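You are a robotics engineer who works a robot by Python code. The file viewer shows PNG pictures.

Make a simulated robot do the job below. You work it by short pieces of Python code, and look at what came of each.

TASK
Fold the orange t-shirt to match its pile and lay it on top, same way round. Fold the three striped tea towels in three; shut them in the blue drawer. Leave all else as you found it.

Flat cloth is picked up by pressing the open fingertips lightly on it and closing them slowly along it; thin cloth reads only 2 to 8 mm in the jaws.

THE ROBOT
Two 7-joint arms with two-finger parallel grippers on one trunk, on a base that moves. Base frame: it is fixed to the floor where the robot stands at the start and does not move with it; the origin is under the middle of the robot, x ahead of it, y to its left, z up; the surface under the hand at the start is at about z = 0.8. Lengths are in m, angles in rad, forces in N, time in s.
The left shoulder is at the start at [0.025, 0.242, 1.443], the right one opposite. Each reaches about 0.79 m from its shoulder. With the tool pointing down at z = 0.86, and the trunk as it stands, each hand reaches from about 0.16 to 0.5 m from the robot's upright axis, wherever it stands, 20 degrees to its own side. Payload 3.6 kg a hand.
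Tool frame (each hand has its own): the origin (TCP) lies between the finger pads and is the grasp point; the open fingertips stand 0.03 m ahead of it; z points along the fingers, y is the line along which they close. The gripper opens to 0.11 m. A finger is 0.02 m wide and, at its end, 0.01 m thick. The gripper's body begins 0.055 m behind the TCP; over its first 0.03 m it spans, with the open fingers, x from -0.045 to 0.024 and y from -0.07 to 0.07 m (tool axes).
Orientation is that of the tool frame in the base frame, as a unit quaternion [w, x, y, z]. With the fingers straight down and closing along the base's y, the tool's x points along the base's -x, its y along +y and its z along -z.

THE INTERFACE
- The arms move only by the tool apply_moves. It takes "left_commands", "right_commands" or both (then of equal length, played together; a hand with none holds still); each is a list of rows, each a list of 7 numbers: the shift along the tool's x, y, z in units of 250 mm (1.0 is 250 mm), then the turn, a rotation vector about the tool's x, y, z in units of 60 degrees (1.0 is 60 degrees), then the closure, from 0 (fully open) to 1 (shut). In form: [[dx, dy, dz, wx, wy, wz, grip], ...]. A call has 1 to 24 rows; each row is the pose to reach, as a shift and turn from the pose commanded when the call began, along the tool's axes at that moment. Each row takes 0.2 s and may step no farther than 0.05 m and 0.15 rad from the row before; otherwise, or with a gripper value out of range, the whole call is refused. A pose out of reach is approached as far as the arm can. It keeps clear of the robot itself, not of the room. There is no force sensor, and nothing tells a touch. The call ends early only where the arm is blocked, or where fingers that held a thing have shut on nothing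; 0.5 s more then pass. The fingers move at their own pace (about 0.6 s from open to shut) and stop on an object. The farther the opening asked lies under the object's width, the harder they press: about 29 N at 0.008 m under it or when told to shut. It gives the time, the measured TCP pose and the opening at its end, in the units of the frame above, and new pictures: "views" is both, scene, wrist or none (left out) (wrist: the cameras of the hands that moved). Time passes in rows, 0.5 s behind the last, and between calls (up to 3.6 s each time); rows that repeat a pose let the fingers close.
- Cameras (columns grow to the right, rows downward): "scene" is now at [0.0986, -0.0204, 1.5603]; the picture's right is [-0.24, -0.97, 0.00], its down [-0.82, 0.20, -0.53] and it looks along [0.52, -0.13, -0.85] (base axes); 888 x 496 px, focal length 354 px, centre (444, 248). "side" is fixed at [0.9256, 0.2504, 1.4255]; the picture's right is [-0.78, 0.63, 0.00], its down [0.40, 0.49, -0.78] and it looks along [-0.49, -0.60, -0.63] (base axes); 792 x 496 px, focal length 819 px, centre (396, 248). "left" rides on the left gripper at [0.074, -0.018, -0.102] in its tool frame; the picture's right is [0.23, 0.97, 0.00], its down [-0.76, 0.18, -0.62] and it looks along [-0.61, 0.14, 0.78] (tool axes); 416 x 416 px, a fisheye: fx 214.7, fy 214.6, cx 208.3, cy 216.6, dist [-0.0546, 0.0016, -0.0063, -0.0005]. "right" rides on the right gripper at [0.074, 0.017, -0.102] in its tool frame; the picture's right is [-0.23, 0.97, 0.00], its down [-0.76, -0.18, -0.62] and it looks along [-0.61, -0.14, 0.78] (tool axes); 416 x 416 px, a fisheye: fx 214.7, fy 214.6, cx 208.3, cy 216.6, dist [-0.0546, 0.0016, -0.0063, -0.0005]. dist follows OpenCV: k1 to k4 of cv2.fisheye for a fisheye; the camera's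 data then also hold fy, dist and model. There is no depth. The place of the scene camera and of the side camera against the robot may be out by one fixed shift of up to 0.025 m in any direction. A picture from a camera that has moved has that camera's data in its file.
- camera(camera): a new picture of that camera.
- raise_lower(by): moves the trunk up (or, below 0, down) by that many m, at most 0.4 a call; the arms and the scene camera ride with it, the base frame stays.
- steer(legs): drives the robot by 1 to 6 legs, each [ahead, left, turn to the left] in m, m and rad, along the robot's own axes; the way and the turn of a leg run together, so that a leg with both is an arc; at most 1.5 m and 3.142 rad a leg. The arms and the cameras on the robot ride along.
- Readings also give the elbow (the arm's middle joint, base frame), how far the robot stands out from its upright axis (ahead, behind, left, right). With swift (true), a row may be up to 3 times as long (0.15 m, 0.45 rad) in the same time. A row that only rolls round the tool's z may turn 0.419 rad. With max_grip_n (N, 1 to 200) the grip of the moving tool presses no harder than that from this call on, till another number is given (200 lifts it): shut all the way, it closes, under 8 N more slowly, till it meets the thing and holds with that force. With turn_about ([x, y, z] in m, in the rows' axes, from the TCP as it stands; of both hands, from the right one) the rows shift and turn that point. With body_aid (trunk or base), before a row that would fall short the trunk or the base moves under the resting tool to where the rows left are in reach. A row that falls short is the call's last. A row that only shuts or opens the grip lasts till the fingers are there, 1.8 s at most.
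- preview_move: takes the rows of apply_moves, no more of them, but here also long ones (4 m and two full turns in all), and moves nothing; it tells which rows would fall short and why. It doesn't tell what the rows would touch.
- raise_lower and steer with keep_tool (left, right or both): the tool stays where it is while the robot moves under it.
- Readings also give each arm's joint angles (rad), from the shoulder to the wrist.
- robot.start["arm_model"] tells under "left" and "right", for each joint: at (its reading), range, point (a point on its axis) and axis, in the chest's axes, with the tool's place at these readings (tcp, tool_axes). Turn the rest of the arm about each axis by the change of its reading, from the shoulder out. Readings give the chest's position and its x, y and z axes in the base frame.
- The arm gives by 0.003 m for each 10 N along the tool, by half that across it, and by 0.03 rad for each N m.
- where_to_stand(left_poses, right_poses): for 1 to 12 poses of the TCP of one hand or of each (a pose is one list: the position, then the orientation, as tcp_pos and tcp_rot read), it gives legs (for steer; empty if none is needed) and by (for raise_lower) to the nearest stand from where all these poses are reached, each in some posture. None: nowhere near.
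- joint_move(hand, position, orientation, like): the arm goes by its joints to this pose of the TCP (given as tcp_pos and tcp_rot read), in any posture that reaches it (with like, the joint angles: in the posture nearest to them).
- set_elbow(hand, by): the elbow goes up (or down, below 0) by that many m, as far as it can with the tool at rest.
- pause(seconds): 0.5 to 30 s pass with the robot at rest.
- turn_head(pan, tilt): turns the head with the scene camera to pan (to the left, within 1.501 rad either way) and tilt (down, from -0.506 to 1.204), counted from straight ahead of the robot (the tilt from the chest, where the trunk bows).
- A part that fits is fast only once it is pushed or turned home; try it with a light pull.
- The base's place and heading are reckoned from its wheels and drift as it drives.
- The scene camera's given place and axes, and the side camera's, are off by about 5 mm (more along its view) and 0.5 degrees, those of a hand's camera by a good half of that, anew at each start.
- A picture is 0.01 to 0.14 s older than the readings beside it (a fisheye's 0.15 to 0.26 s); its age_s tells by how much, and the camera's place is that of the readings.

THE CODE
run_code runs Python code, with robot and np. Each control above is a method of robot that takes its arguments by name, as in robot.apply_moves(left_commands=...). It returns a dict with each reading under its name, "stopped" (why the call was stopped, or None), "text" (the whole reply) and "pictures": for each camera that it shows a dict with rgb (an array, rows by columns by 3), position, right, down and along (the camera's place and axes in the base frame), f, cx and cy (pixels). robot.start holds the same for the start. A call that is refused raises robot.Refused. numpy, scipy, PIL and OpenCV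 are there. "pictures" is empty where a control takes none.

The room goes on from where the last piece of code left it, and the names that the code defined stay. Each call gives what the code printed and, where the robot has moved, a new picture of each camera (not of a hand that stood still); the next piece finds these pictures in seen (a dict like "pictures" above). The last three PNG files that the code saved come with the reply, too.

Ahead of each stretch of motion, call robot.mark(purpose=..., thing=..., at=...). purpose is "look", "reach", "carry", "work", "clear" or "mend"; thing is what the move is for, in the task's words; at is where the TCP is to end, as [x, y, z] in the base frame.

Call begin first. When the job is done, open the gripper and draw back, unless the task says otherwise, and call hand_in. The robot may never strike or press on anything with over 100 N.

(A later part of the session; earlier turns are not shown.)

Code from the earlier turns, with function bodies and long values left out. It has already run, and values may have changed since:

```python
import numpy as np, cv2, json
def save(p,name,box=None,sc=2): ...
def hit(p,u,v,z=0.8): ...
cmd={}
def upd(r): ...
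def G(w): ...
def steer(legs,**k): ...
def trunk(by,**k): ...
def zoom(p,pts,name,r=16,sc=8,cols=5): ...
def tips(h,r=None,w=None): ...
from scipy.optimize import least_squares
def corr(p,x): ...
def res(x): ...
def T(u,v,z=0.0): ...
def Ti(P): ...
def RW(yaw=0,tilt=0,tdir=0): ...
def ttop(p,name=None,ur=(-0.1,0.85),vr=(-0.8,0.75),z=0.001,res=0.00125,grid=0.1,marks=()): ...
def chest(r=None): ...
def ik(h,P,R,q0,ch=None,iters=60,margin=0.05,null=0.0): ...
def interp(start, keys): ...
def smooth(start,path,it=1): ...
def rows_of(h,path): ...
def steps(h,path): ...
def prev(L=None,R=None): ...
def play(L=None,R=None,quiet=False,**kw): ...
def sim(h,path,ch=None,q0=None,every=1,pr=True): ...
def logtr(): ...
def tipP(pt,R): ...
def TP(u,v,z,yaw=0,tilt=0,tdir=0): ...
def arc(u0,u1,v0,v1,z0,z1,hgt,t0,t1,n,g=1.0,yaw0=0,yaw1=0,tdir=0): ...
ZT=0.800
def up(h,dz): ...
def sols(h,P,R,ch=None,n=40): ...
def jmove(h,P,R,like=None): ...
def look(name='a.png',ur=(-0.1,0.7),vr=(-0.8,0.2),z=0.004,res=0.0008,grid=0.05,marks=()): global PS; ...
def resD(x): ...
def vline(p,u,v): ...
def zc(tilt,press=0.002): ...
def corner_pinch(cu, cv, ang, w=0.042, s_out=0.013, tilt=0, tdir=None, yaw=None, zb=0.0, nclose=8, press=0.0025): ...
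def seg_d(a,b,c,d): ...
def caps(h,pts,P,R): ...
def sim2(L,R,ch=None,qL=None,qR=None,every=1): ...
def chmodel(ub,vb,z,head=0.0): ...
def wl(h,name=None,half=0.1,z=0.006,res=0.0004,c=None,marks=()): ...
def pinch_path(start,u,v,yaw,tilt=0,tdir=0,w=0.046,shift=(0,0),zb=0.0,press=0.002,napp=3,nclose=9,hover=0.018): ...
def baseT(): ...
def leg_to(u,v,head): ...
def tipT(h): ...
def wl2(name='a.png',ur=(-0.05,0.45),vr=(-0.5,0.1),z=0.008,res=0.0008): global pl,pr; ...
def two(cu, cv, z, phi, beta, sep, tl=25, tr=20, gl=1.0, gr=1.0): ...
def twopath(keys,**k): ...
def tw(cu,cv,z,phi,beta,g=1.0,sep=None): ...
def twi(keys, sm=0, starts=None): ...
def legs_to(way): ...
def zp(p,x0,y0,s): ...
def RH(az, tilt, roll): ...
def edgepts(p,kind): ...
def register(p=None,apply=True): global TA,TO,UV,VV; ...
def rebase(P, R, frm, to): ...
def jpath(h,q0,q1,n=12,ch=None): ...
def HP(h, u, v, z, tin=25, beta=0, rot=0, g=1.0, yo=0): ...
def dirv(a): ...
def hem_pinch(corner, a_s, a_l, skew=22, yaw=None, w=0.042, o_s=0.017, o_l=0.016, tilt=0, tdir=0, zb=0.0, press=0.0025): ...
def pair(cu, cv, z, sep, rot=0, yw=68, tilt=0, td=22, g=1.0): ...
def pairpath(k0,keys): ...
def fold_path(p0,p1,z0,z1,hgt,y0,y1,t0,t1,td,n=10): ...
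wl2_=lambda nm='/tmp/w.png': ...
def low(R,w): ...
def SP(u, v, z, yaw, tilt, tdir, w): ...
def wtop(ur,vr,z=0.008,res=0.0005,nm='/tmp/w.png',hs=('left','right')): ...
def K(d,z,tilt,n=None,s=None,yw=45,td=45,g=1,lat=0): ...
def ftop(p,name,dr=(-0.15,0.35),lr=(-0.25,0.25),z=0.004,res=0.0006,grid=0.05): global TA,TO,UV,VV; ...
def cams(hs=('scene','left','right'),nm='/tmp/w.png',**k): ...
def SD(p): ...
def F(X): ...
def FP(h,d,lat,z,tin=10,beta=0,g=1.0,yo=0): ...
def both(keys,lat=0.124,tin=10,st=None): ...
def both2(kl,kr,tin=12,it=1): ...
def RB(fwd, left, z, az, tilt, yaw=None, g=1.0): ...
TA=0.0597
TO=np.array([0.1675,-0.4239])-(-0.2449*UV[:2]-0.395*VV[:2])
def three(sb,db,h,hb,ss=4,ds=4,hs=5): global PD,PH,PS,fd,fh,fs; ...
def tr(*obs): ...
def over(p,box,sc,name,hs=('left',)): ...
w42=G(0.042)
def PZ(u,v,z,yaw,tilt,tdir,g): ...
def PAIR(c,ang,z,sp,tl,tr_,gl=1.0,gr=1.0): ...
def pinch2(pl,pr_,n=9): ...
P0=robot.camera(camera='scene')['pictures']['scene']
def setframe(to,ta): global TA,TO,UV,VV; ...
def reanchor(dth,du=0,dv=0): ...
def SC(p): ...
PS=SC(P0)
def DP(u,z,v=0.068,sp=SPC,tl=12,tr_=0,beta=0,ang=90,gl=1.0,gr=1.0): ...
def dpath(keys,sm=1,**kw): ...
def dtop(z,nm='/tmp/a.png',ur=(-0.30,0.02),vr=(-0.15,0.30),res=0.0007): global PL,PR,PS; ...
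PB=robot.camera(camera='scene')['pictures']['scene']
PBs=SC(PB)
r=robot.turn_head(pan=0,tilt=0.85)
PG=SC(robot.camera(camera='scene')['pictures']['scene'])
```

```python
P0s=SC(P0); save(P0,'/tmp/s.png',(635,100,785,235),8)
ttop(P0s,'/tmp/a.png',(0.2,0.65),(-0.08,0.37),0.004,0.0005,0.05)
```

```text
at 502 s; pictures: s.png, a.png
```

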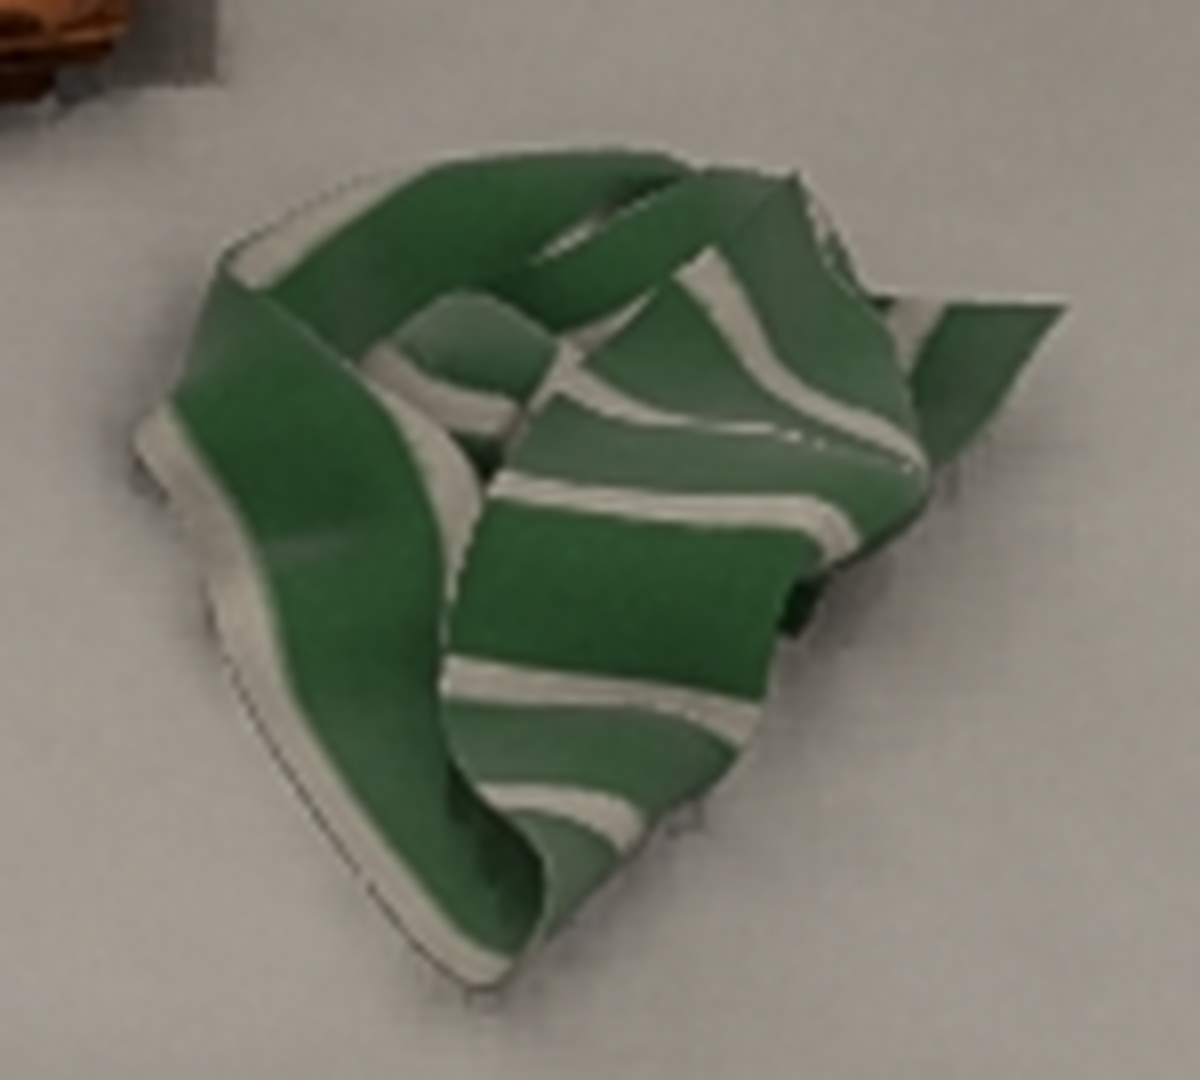

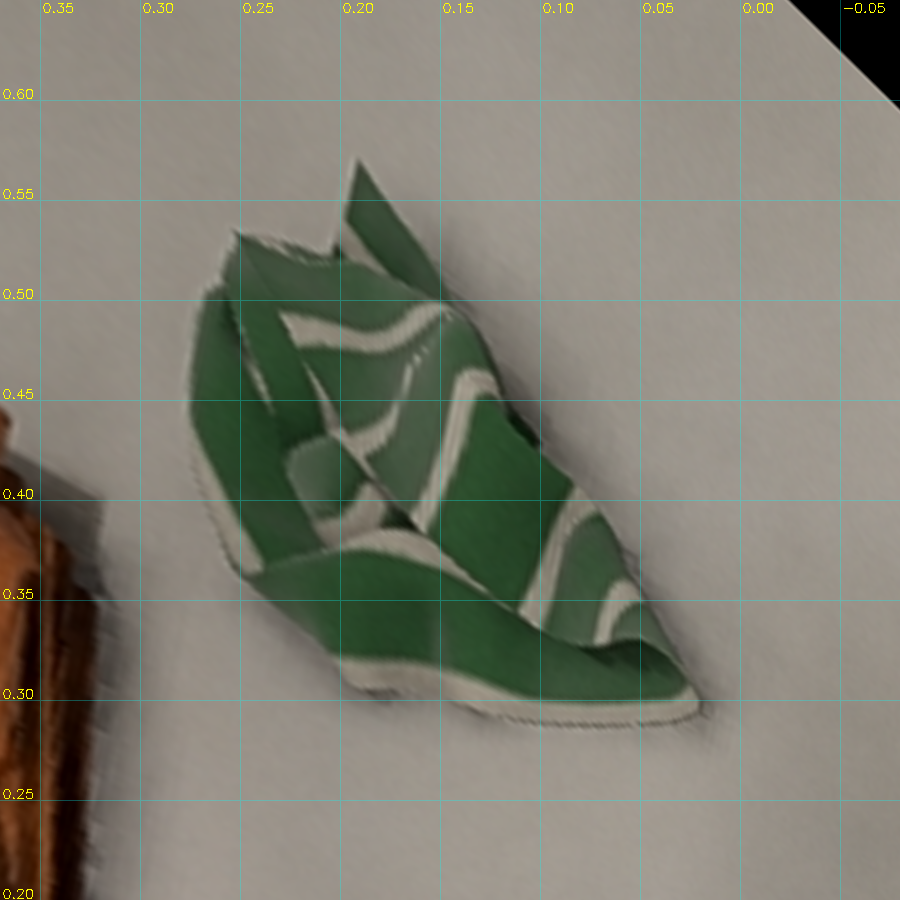

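```python
u0,v0,h0=baseT(); leg=leg_to(u0-0.004,v0,0.5); print(leg, tipT('left'),tipT('right'))
robot.mark(purpose='reach',thing='green striped tea towel',at=list(T(0.35,-0.36,0.14)))
steer([leg]); reanchor(0.044); print(baseT())
p=register(); p=register(); print(baseT(),TA,TO,tipT('left'),tipT('right'))
```

```text
[-0.0033355108340888022, 0.002757751812304885, -1.364269675933604] [-0.20944699  0.20038698  0.10947896] [-0.20011968 -0.05723761  0.10850899]
t 505.6 stopped None base [0.1616, -0.4307, 0.079] chest [0.2118, -0.4271, 1.2045] pitch 7.6 trunk [-0.318, 0.446] out [0.66, 0.31, 0.35, 0.34]
  left [ 0.7419 -0.3031  0.9399] err mm [0. 0. 0.] rot err 0.0 w 0.0422 elbow [0.5099, -0.121, 1.13] q [1.457, 0.218, -1.419, 1.229, 1.71, -1.937, -1.302]
  right [ 0.5027 -0.3808  0.9398] err mm [0. 0. 0.] rot err 0.0 w 0.0422 elbow [0.5632, -0.675, 1.1842] q [1.667, 0.199, -1.775, 1.972, 1.916, -1.555, -1.127]
(np.float64(-0.24812390532278353), np.float64(-0.3978079149031853), np.float64(0.9738175289364082))
register 0 19 [0.     0.002  0.0081]
register 0 20 [ 0.     -0.0001  0.0005]
(np.float64(-0.2515596412190379), np.float64(-0.3975292993652995), np.float64(0.4801121620901251)) 0.07062046199265862 [ 0.38448223 -0.01641108] [ 0.34183024 -0.30715761  0.11069222] [ 0.09145952 -0.36935968  0.1099107 ]
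at 506 s; pictures: scene, right, left, side
```

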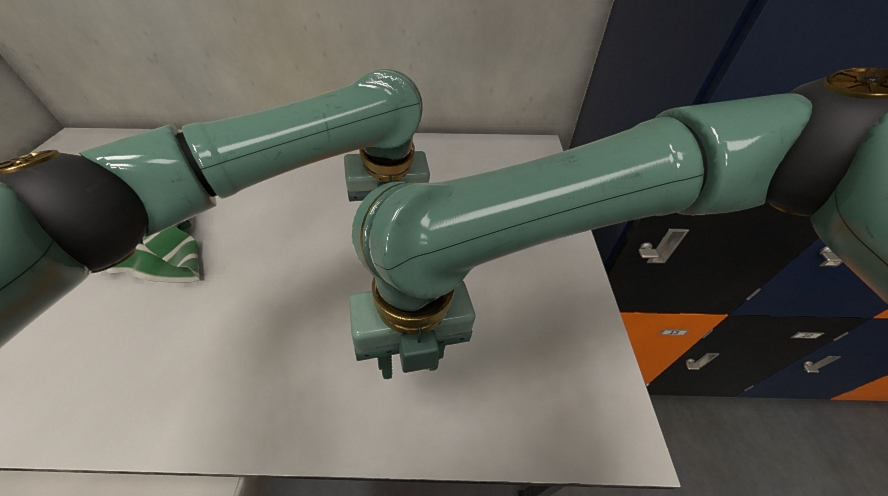

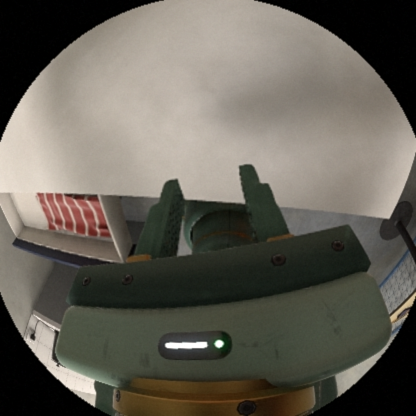

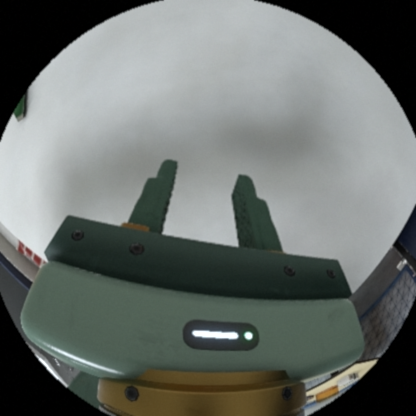

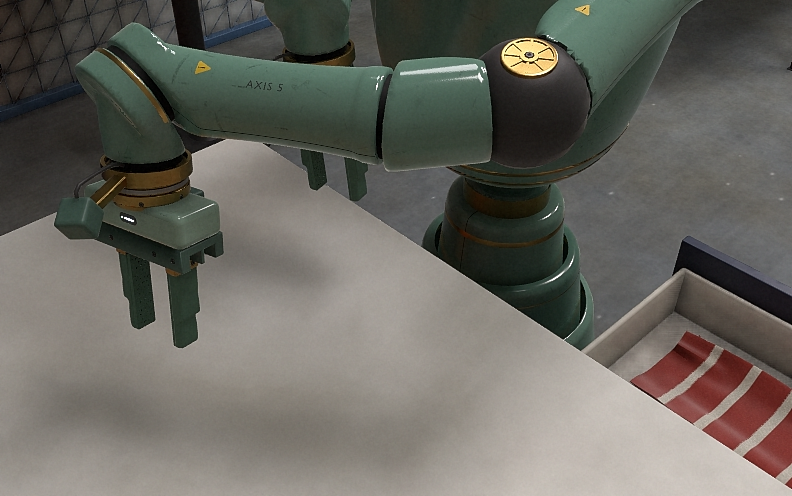

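```python
def register2(ps,es):
    f=[edgepts(p,'front') for p in ps]; f=np.vstack([x for x in f if len(x)]); e=[edgepts(p,'right') for p in es]; e=[x for x in e if len(x)]; e=np.vstack(e) if e else np.zeros((0,2))
    x=least_squares(lambda x:np.r_[f[:,1]-(x[0]-x[2]*f[:,0]),e[:,1]-(x[1]+x[2]*e[:,0]),x*0.02],np.zeros(3),loss='cauchy',f_scale=0.002).x
    print('register',len(f),len(e),x.round(4)); setframe(T(x[0],x[1])[:2],TA+x[2])
PR=robot.camera(camera='right')['pictures']['right']; PS=SC(robot.camera(camera='scene')['pictures']['scene'])
register2([PR],[PS]); print(baseT(),TA)
hL=PZ(0.305,0.045,0.075,-30,12,-30,w42); mL=PZ(0.30,-0.12,0.13,-105,12,-10,w42)
Lp=smooth(cmd['left'],interp(cmd['left'],[(*mL,10),(*hL,10)]),2)
wR=(*TP(0.22,-0.58,0.21,90,78,90),G(0.055))
Rp=smooth(cmd['right'],interp(cmd['right'],[(*wR,17)]),2)
sim2(Lp,Rp,every=5)
if prev(Lp,Rp):
    robot.mark(purpose='reach',thing='green striped tea towel, corner',at=list(hL[0]))
    play(Lp,Rp)
    PL=robot.camera(camera='left')['pictures']['left']; save(PL,'/tmp/l.png',(90,30,370,260),4); ttop(PL,'/tmp/a.png',(0.24,0.44),(-0.03,0.17),0.003,0.00025,0.025)
```

```text
register 23 19 [ 0.0028  0.0031 -0.0149]
(np.float64(-0.24834528085693564), np.float64(-0.4043872948072844), np.float64(1.3319708708345648)) 0.055752722763280735
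0 L [ 1.5  0.3 -1.4  1.3  1.7 -1.9 -1.2] e0.000 [ 0.11 -0.09  0.33] R [ 1.6  0.3 -1.7  2.   2.  -1.5 -1.2] e0.000 [ 0.13 -0.7   0.38] gap 0.095
5 L [ 1.4  0.6 -1.4  1.6  1.8 -1.8 -0.8] e0.000 [0.07 0.   0.34] R [ 1.5  0.7 -1.5  1.9  2.2 -1.4 -1.3] e0.000 [ 0.09 -0.81  0.34] gap 0.200
10 L [ 1.4  0.9 -1.3  1.6  1.8 -1.7 -0.5] e0.000 [0.02 0.07 0.34] R [ 1.2  0.9 -1.2  1.8  2.6 -1.4 -1.3] e0.000 [ 0.02 -0.87  0.3 ] gap 0.368
15 L [ 1.3  1.  -1.3  1.5  1.8 -1.6 -0.2] e0.000 [-0.01  0.09  0.34] R [ 0.6  0.8 -0.4  1.7  2.6 -1.6 -0.9] e0.000 [-0.05 -0.87  0.22] gap 0.373
19 L [ 1.3  1.  -1.3  1.3  1.9 -1.5  0.1] e0.000 [-0.02  0.1   0.34] R [ 0.5  0.7 -0.1  1.7  2.6 -1.8 -0.6] e0.000 [-0.06 -0.83  0.18] gap 0.373
left 20 steps [0.02  0.132]
right 20 steps [0.016 0.124]
every row is in reach
t 510.5 stopped None base [0.1616, -0.4307, 0.079] chest [0.2118, -0.4273, 1.2043] pitch 7.6 trunk [-0.318, 0.446] out [0.6, 0.31, 0.56, 0.58]
  left [0.6841 0.0507 0.9062] err mm [ 0.6 -0.9 -0.2] rot err 0.005 w 0.0422 elbow [0.3631, 0.0809, 1.133] q [1.279, 1.026, -1.265, 1.272, 1.887, -1.489, 0.091]
  right [ 0.6408 -0.6091  1.0165] err mm [0.2 0.1 0.3] rot err 0.002 w 0.0541 elbow [0.389, -0.917, 1.074] q [0.757, 1.052, -0.763, 1.679, 2.859, -1.299, -1.126]
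at 511 s; pictures: scene, right, left, side, l.png, a.png
```

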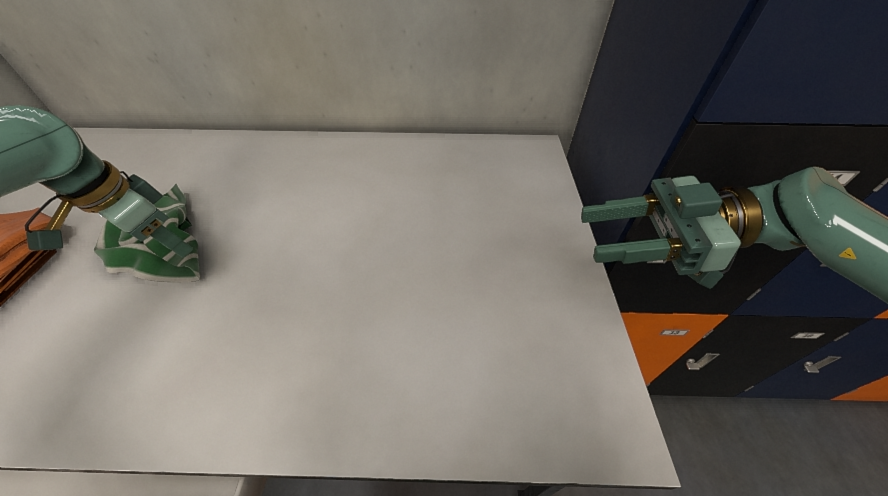

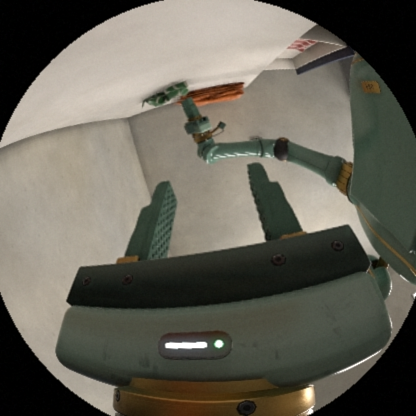

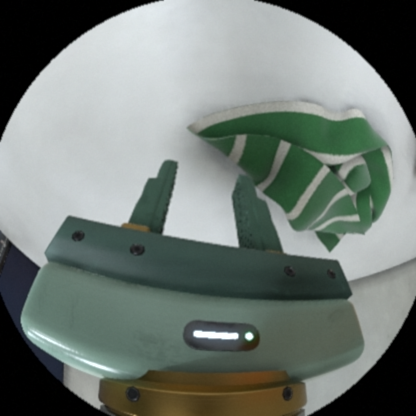

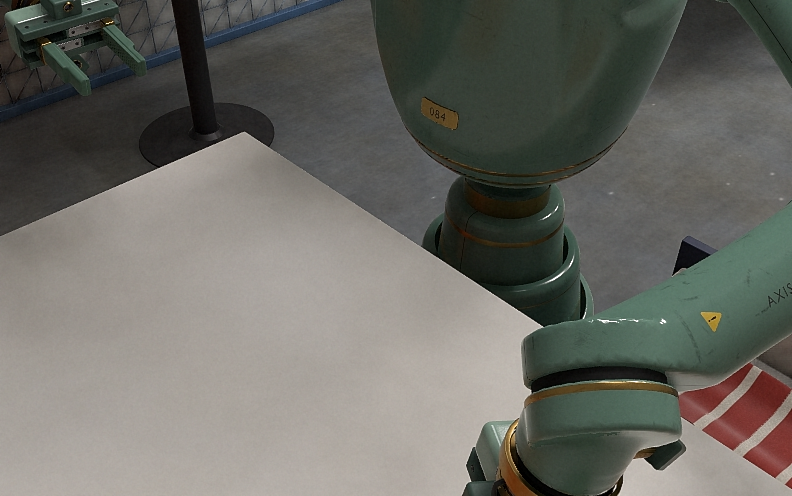

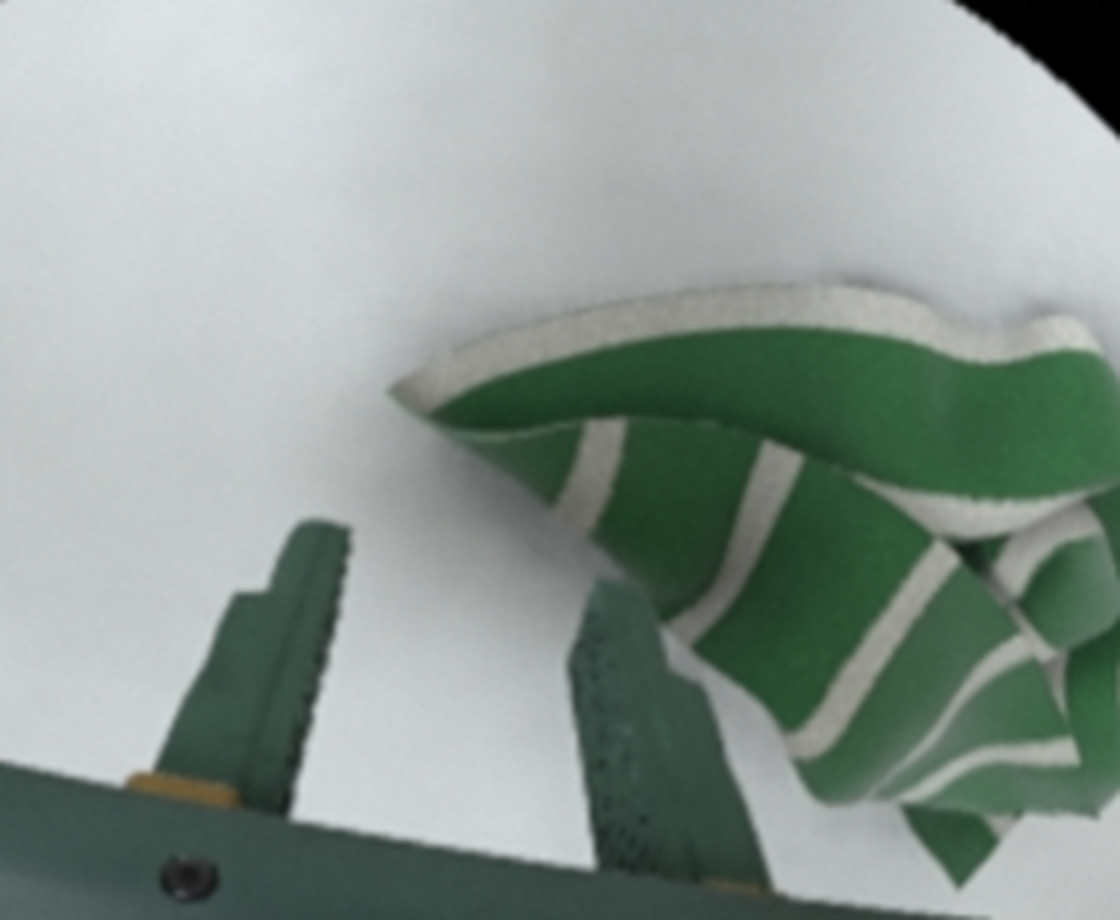

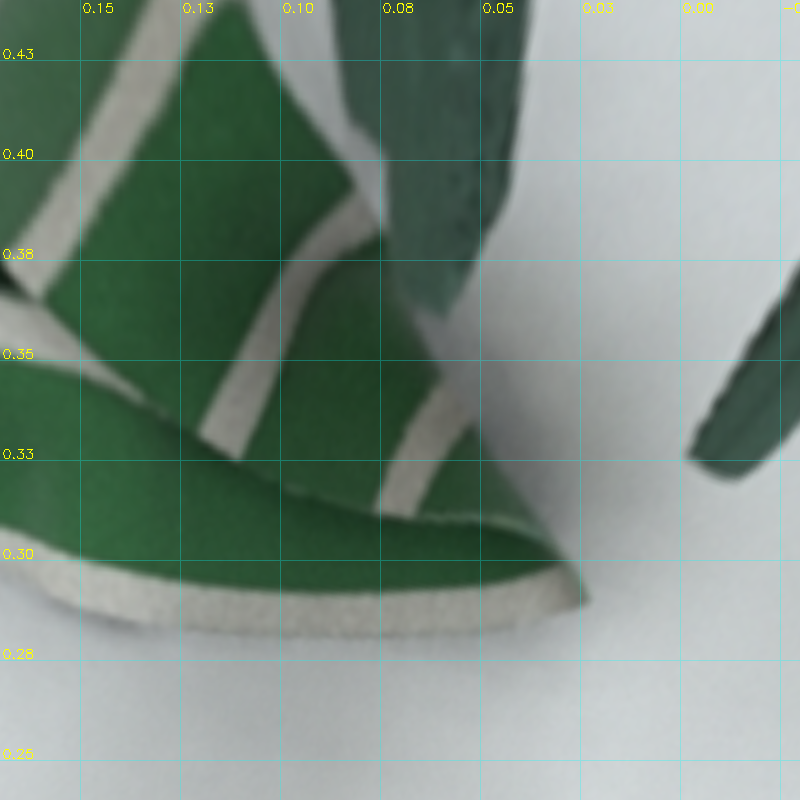

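```python
PS=SC(robot.camera(camera='scene')['pictures']['scene']); register2([PS],[PS]); print(baseT(),TA, tipT('left'))
PL=robot.camera(camera='left')['pictures']['left']
save(PS,'/tmp/s.png',(130,225,220,295),12); save(PL,'/tmp/l.png',(175,95,305,195),9); save(seen_prev['rgb'] if False else PG,'/tmp/t.png',(660,235,740,300),12)
fs=zp(PS,130,225,12); fl=zp(PL,175,95,9)
```

```text
Traceback (most recent call last):
  File "code219", line 1, in <module>
    PS=SC(robot.camera(camera='scene')['pictures']['scene']); register2([PS],[PS]); print(baseT(),TA, tipT('left'))
                                                              ~~~~~~~~~^^^^^^^^^^^
  File "code218", line 2, in register2
    f=[edgepts(p,'front') for p in ps]; f=np.vstack([x for x in f if len(x)]); e=[edgepts(p,'right') for p in es]; e=[x for x in e if len(x)]; e=np.vstack(e) if e else np.zeros((0,2))
                                          ~~~~~~~~~^^^^^^^^^^^^^^^^^^^^^^^^^^
ValueError: need at least one array to concatenate
at 511 s; pictures: none, as the robot has not moved
```

```python
PL=robot.camera(camera='left')['pictures']['left']
save(PS,'/tmp/s.png',(130,225,220,295),12); save(PL,'/tmp/l.png',(175,95,305,195),9); save(PG,'/tmp/t.png',(660,235,740,300),12)
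fs=zp(PS,130,225,12); fl=zp(PL,175,95,9)
print([Ti(hit(PS,*x)).round(3) for x in [(680,487),(400,478.5),(100,470)]])
```

```text
[array([ 0.003, -0.71 ,  0.   ]), array([ 0.001, -0.361,  0.   ]), array([-0.001,  0.025,  0.   ])]
at 511 s; pictures: s.png, l.png, t.png
```

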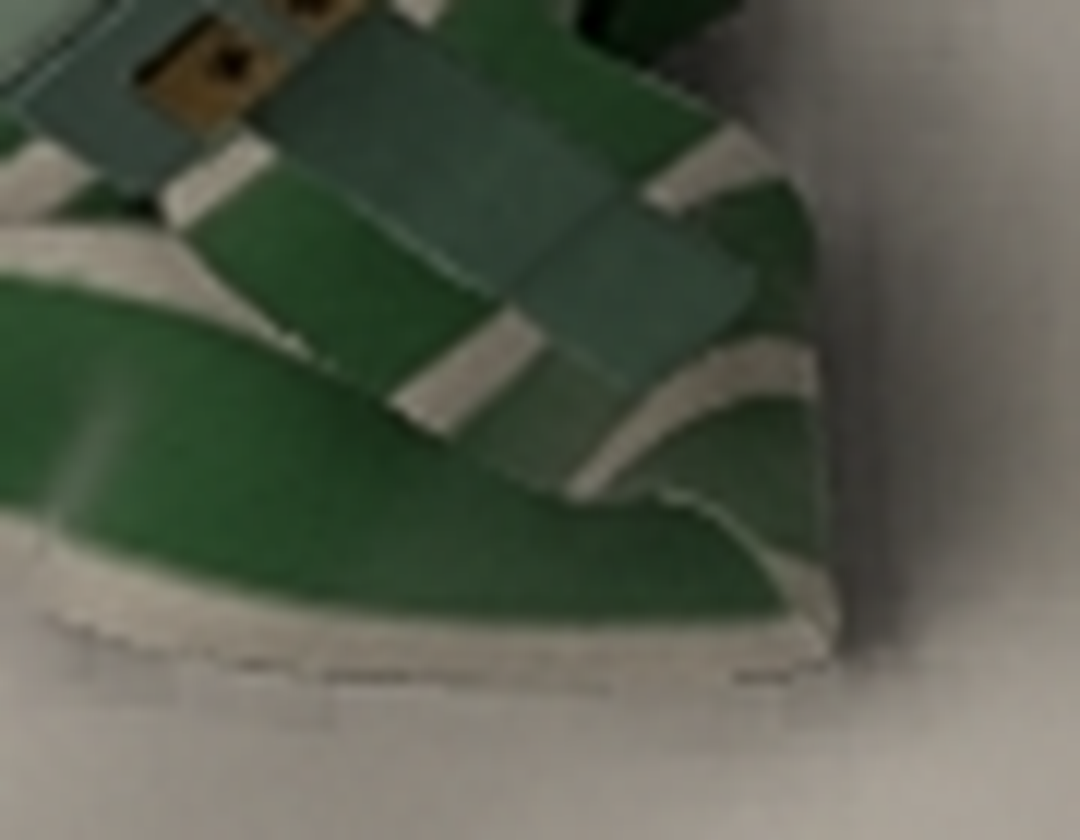

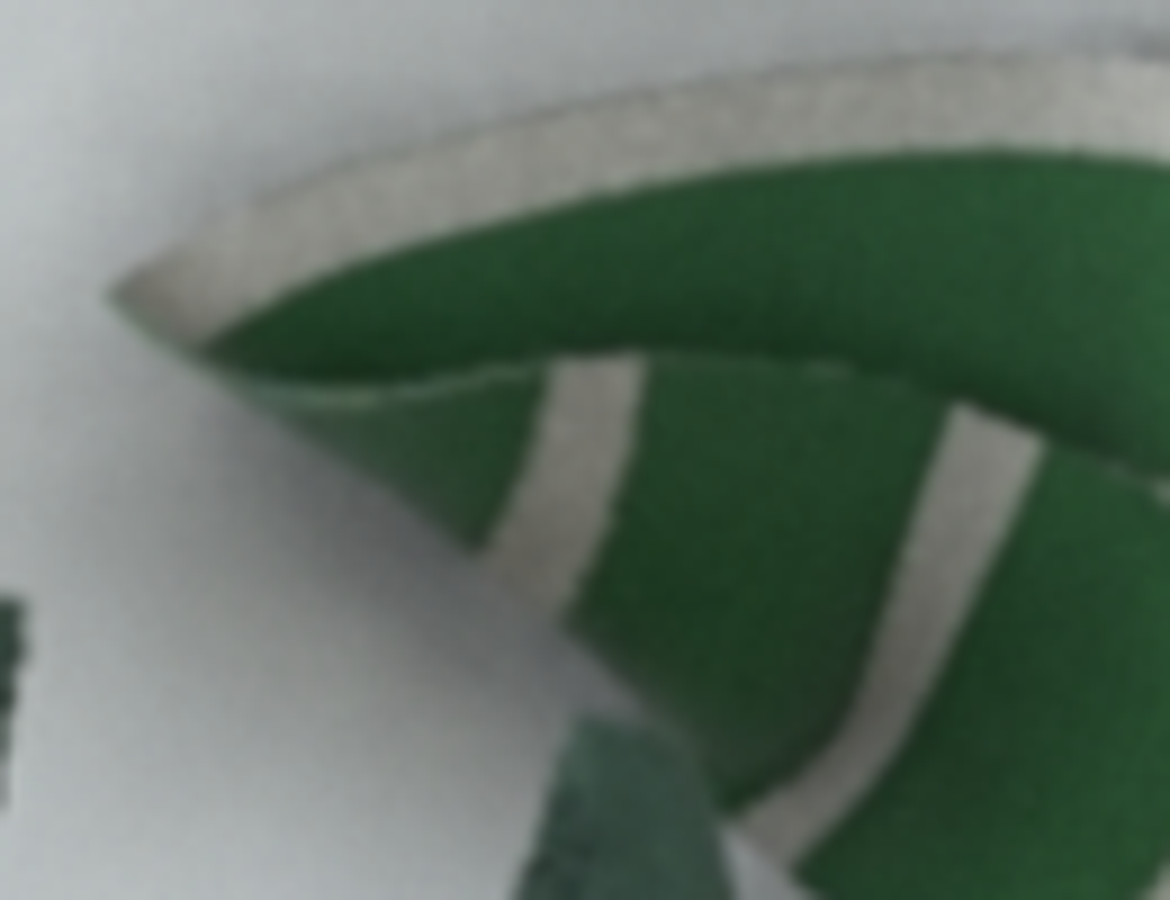

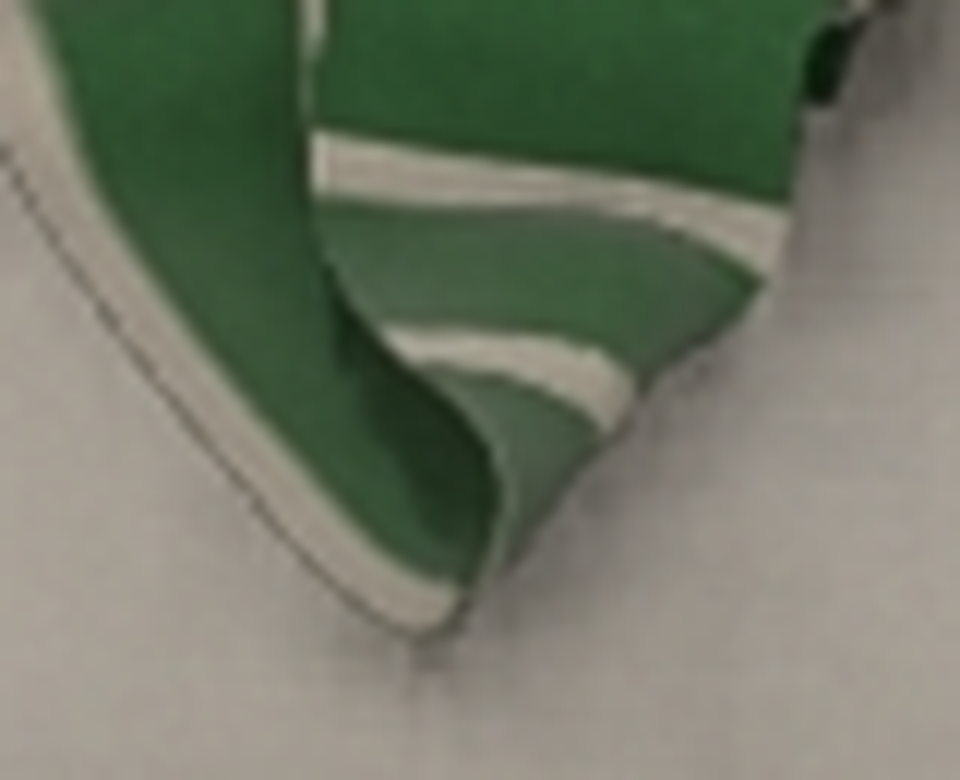

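```python
tr(fs(835,655),fl(108,293)); tr(fs(785,610),fl(205,352)); tr(fs(690,497),fl(400,397)); tr(fs(578,494),fl(598,355)); tr(fs(420,420),fl(1000,420))
```

```text
[0.285 0.027 0.018] [0.0015 0.0015]
[0.292 0.035 0.021] [0.0005 0.0005]
[0.302 0.052 0.028] [0.0042 0.0042]
[0.304 0.072 0.026] [0.0045 0.0045]
[0.324 0.113 0.017] [0.0044 0.0044]
at 511 s; pictures: none, as the robot has not moved
```

```python
c0=np.array([0.285,0.027]); d=dirv(37)
def GP(al,z,g,tilt=55,lat=0.0):
    c=c0+d*al+dirv(127)*lat; return (*TP(c[0],c[1],z,-143,tilt,37),g)
m=(*TP(0.262,0.012,0.075,-95,38,25),G(0.03))
Lp=smooth(cmd['left'],interp(cmd['left'],[(*m,10),(*GP(-0.012,0.045,G(0.021)),8)]),1)
sim('left',Lp,every=6)
if prev(Lp,None):
    robot.mark(purpose='reach',thing='green striped tea towel, corner',at=list(GP(0.027,0.014,1)[0]))
    play(Lp,None)
    PL0=PL; PL=robot.camera(camera='left')['pictures']['left']; save(PL,'/tmp/l.png',(130,100,300,260),6)
```

```text
left 0 [ 1.27  1.05 -1.28  1.37  1.8  -1.47  0.06] err 0.0 0.0 elbow [-0.03  0.1   0.33]
left 6 [ 1.18  1.17 -1.35  1.82  1.24 -1.39 -0.14] err 0.0 0.0 elbow [-0.06  0.12  0.33]
left 12 [ 1.11  1.16 -1.45  1.96  0.81 -1.47 -0.45] err 0.0 0.0 elbow [-0.06  0.12  0.32]
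left 17 [ 1.08  1.06 -1.57  1.89  0.55 -1.59 -0.77] err 0.0 0.0 elbow [-0.05  0.1   0.3 ]
left 18 steps [0.007 0.131]
every row is in reach
t 514.7 stopped None base [0.1616, -0.4307, 0.079] chest [0.2115, -0.4273, 1.2047] pitch 7.6 trunk [-0.318, 0.446] out [0.55, 0.31, 0.56, 0.58]
  left [0.6416 0.0046 0.8623] err mm [-0.5 -1.5  0.1] rot err 0.003 w 0.0198 elbow [0.3371, 0.0839, 1.1031] q [1.119, 1.059, -1.627, 1.899, 0.557, -1.593, -0.745]
  right [ 0.6407 -0.6091  1.0165] err mm [0.1 0.1 0.3] rot err 0.003 w 0.0541 elbow [0.3891, -0.917, 1.0749] q [0.756, 1.052, -0.763, 1.679, 2.859, -1.299, -1.126]
at 515 s; pictures: scene, left, side, l.png
```

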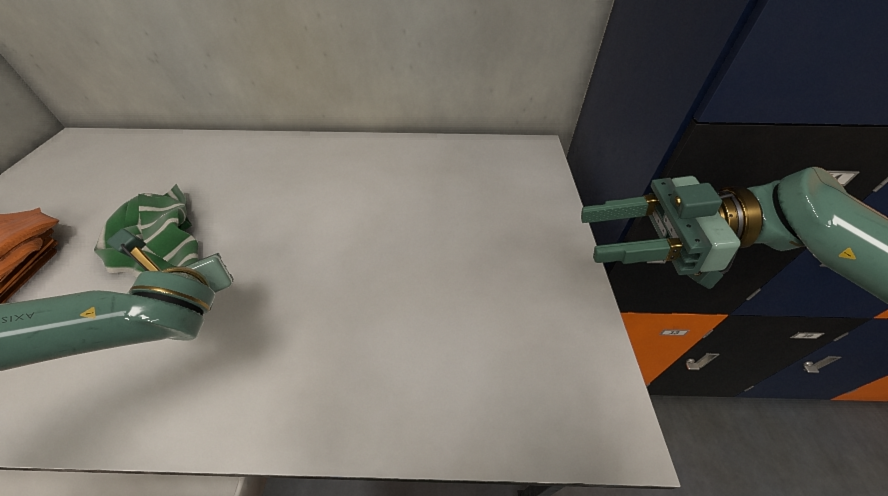

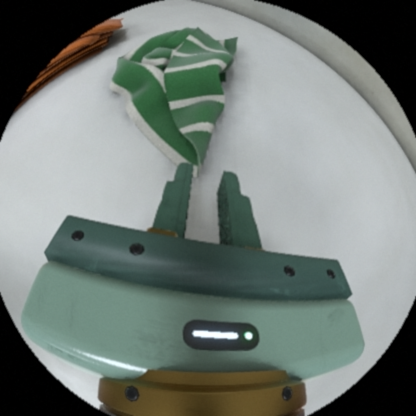

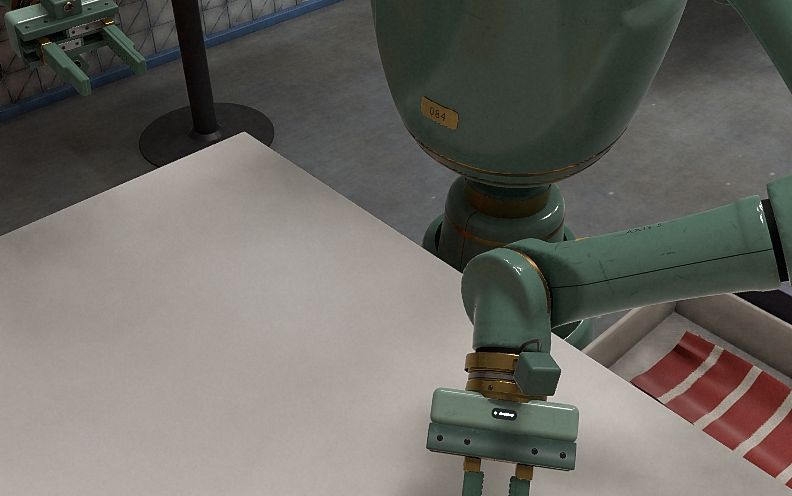

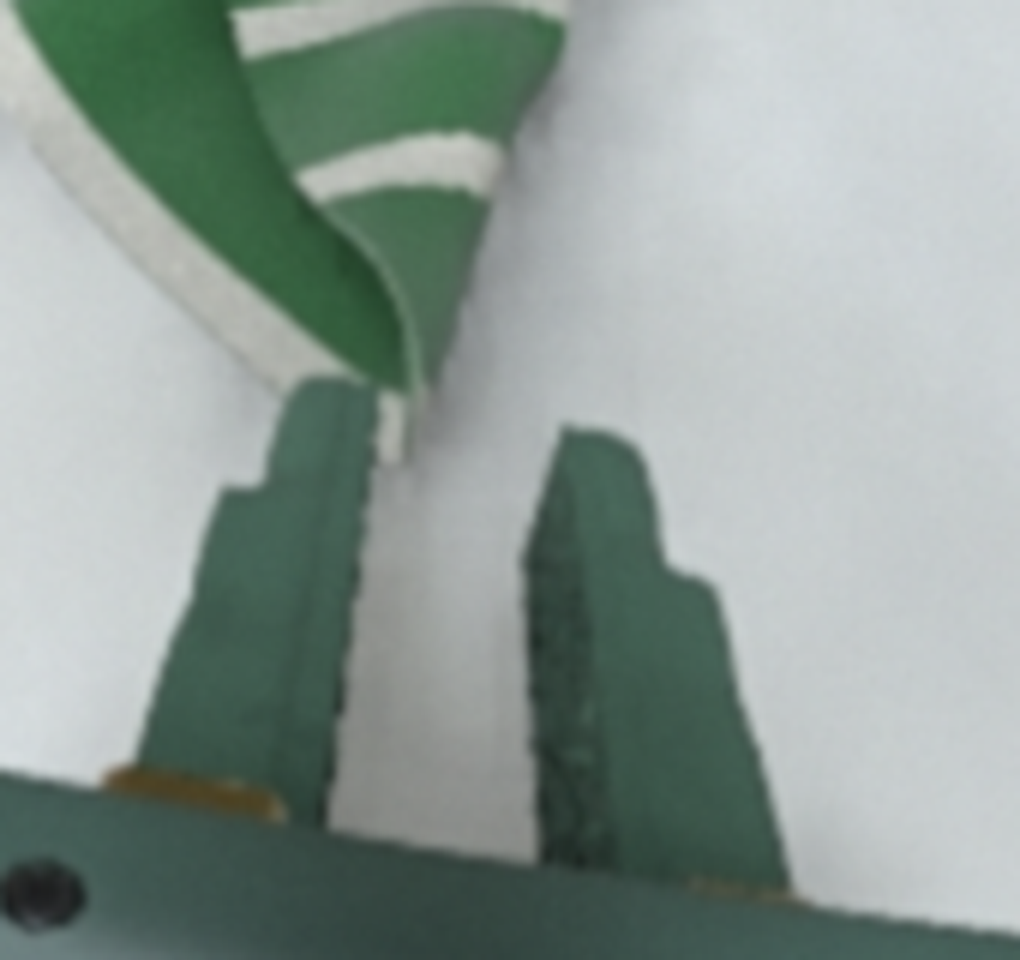

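```python
f0=zp(PL0,175,95,9); f1=zp(PL,130,100,6)
for a,b in [((108,293),(400,465)),((205,352),(415,398)),((598,355),(310,188)),((1000,420),(240,35))]:
    X=tr(f0(*a),f1(*b)); print('   along,lat',((X[:2]-c0)@d).round(4),((X[:2]-c0)@dirv(127)).round(4))
```

```text
[0.278 0.032 0.032] [0.0005 0.0005]
   along,lat -0.0028 0.0079
[0.287 0.038 0.031] [0.0005 0.0005]
   along,lat 0.0081 0.0074
[0.297 0.073 0.033] [0.0022 0.0022]
   along,lat 0.0375 0.029
[0.317 0.111 0.024] [0.0019 0.0019]
   along,lat 0.0763 0.0482
at 515 s; pictures: none, as the robot has not moved
```

```python
Lp=interp(cmd['left'],[(*GP(0.008,0.033,G(0.021),lat=0.005),2),(*GP(0.03,0.017,G(0.021),lat=0.005),3)])
if prev(Lp,None):
    play(Lp,None)
    PL1=PL; PL=robot.camera(camera='left')['pictures']['left']; save(PL,'/tmp/l.png',(130,100,300,260),6)
```

```text
left 5 steps [0.012 0.   ]
every row is in reach
t 516.1 stopped None base [0.1616, -0.4307, 0.079] chest [0.2115, -0.4273, 1.205] pitch 7.6 trunk [-0.318, 0.446] out [0.58, 0.31, 0.56, 0.58]
  left [0.671  0.0366 0.834 ] err mm [ 0.  -0.5 -0.2] rot err 0.002 w 0.0198 elbow [0.3512, 0.0749, 1.098] q [1.141, 1.005, -1.676, 1.677, 0.476, -1.375, -0.806]
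  right [ 0.6409 -0.6091  1.0163] err mm [0.3 0.1 0.1] rot err 0.003 w 0.0541 elbow [0.3891, -0.917, 1.0749] q [0.756, 1.051, -0.763, 1.677, 2.859, -1.3, -1.127]
at 516 s; pictures: scene, left, side, l.png
```

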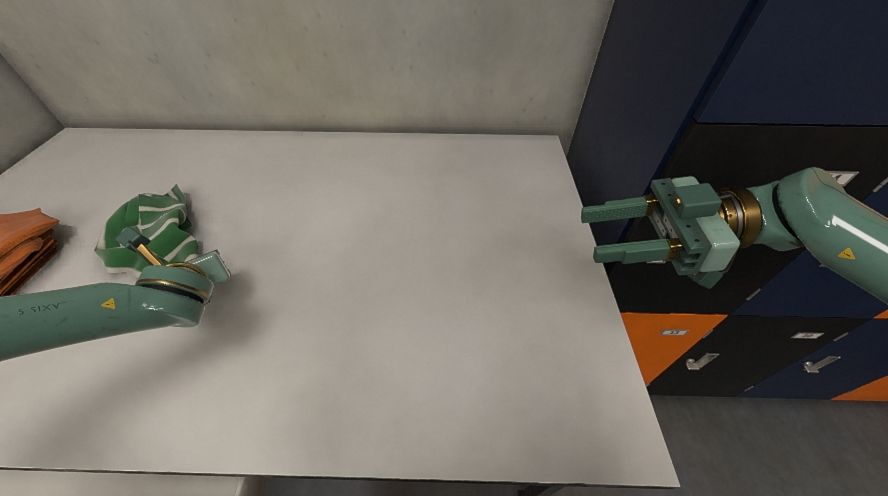

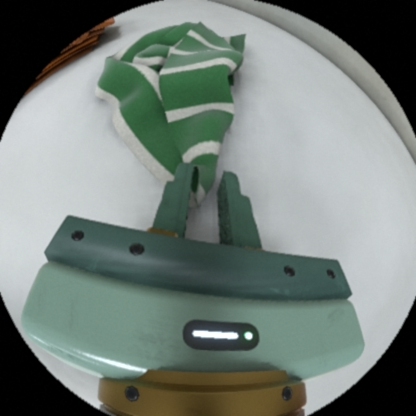

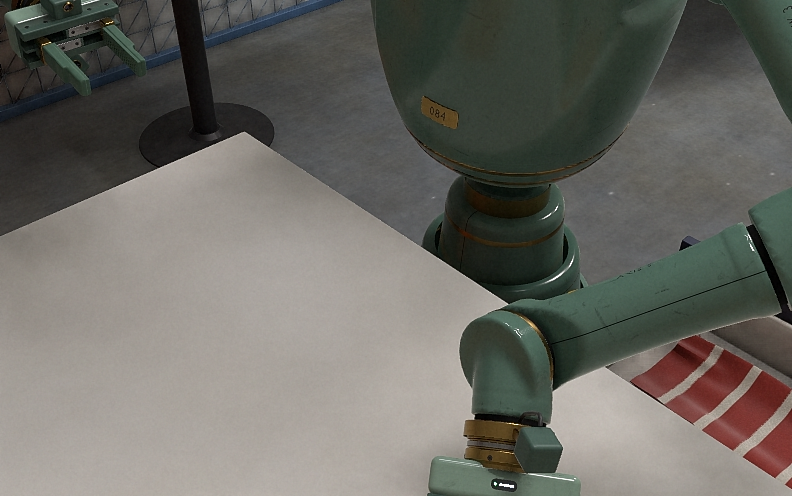

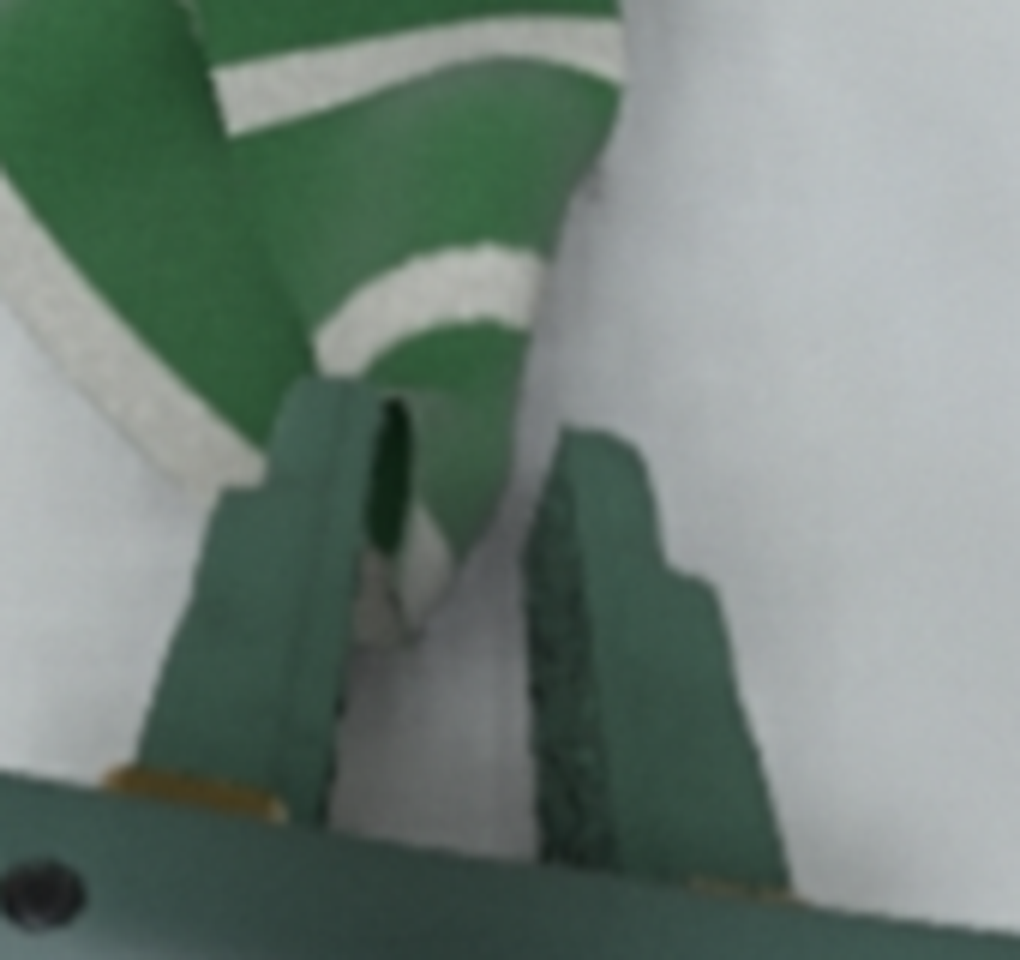

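```python
Lp=interp(cmd['left'],[(*GP(0.032,0.0135,G(0.021),lat=0.004),1),(*GP(0.032,0.0135,1.0,lat=0.003),4),(None,None,None,1),(*GP(0.01,0.08,1.0,lat=-0.01),4)])
if prev(Lp,None):
    play(Lp,None)
    PL=robot.camera(camera='left')['pictures']['left']; save(PL,'/tmp/l.png',(130,100,300,260),6)
```

```text
left 10 steps [0.018 0.   ]
every row is in reach
t 523.6 stopped None base [0.1616, -0.4308, 0.079] chest [0.2112, -0.4274, 1.205] pitch 7.6 trunk [-0.318, 0.446] out [0.57, 0.31, 0.57, 0.58]
  left [0.6647 0.0111 0.8979] err mm [-0.7 -1.6  0.7] rot err 0.001 w 0.002 elbow [0.344, 0.0859, 1.1181] q [1.204, 1.068, -1.597, 1.89, 0.649, -1.583, -0.838]
  right [ 0.6407 -0.6091  1.0165] err mm [0.1 0.1 0.3] rot err 0.004 w 0.0541 elbow [0.3891, -0.917, 1.0749] q [0.756, 1.051, -0.763, 1.677, 2.859, -1.3, -1.127]
at 524 s; pictures: scene, left, side, l.png
```

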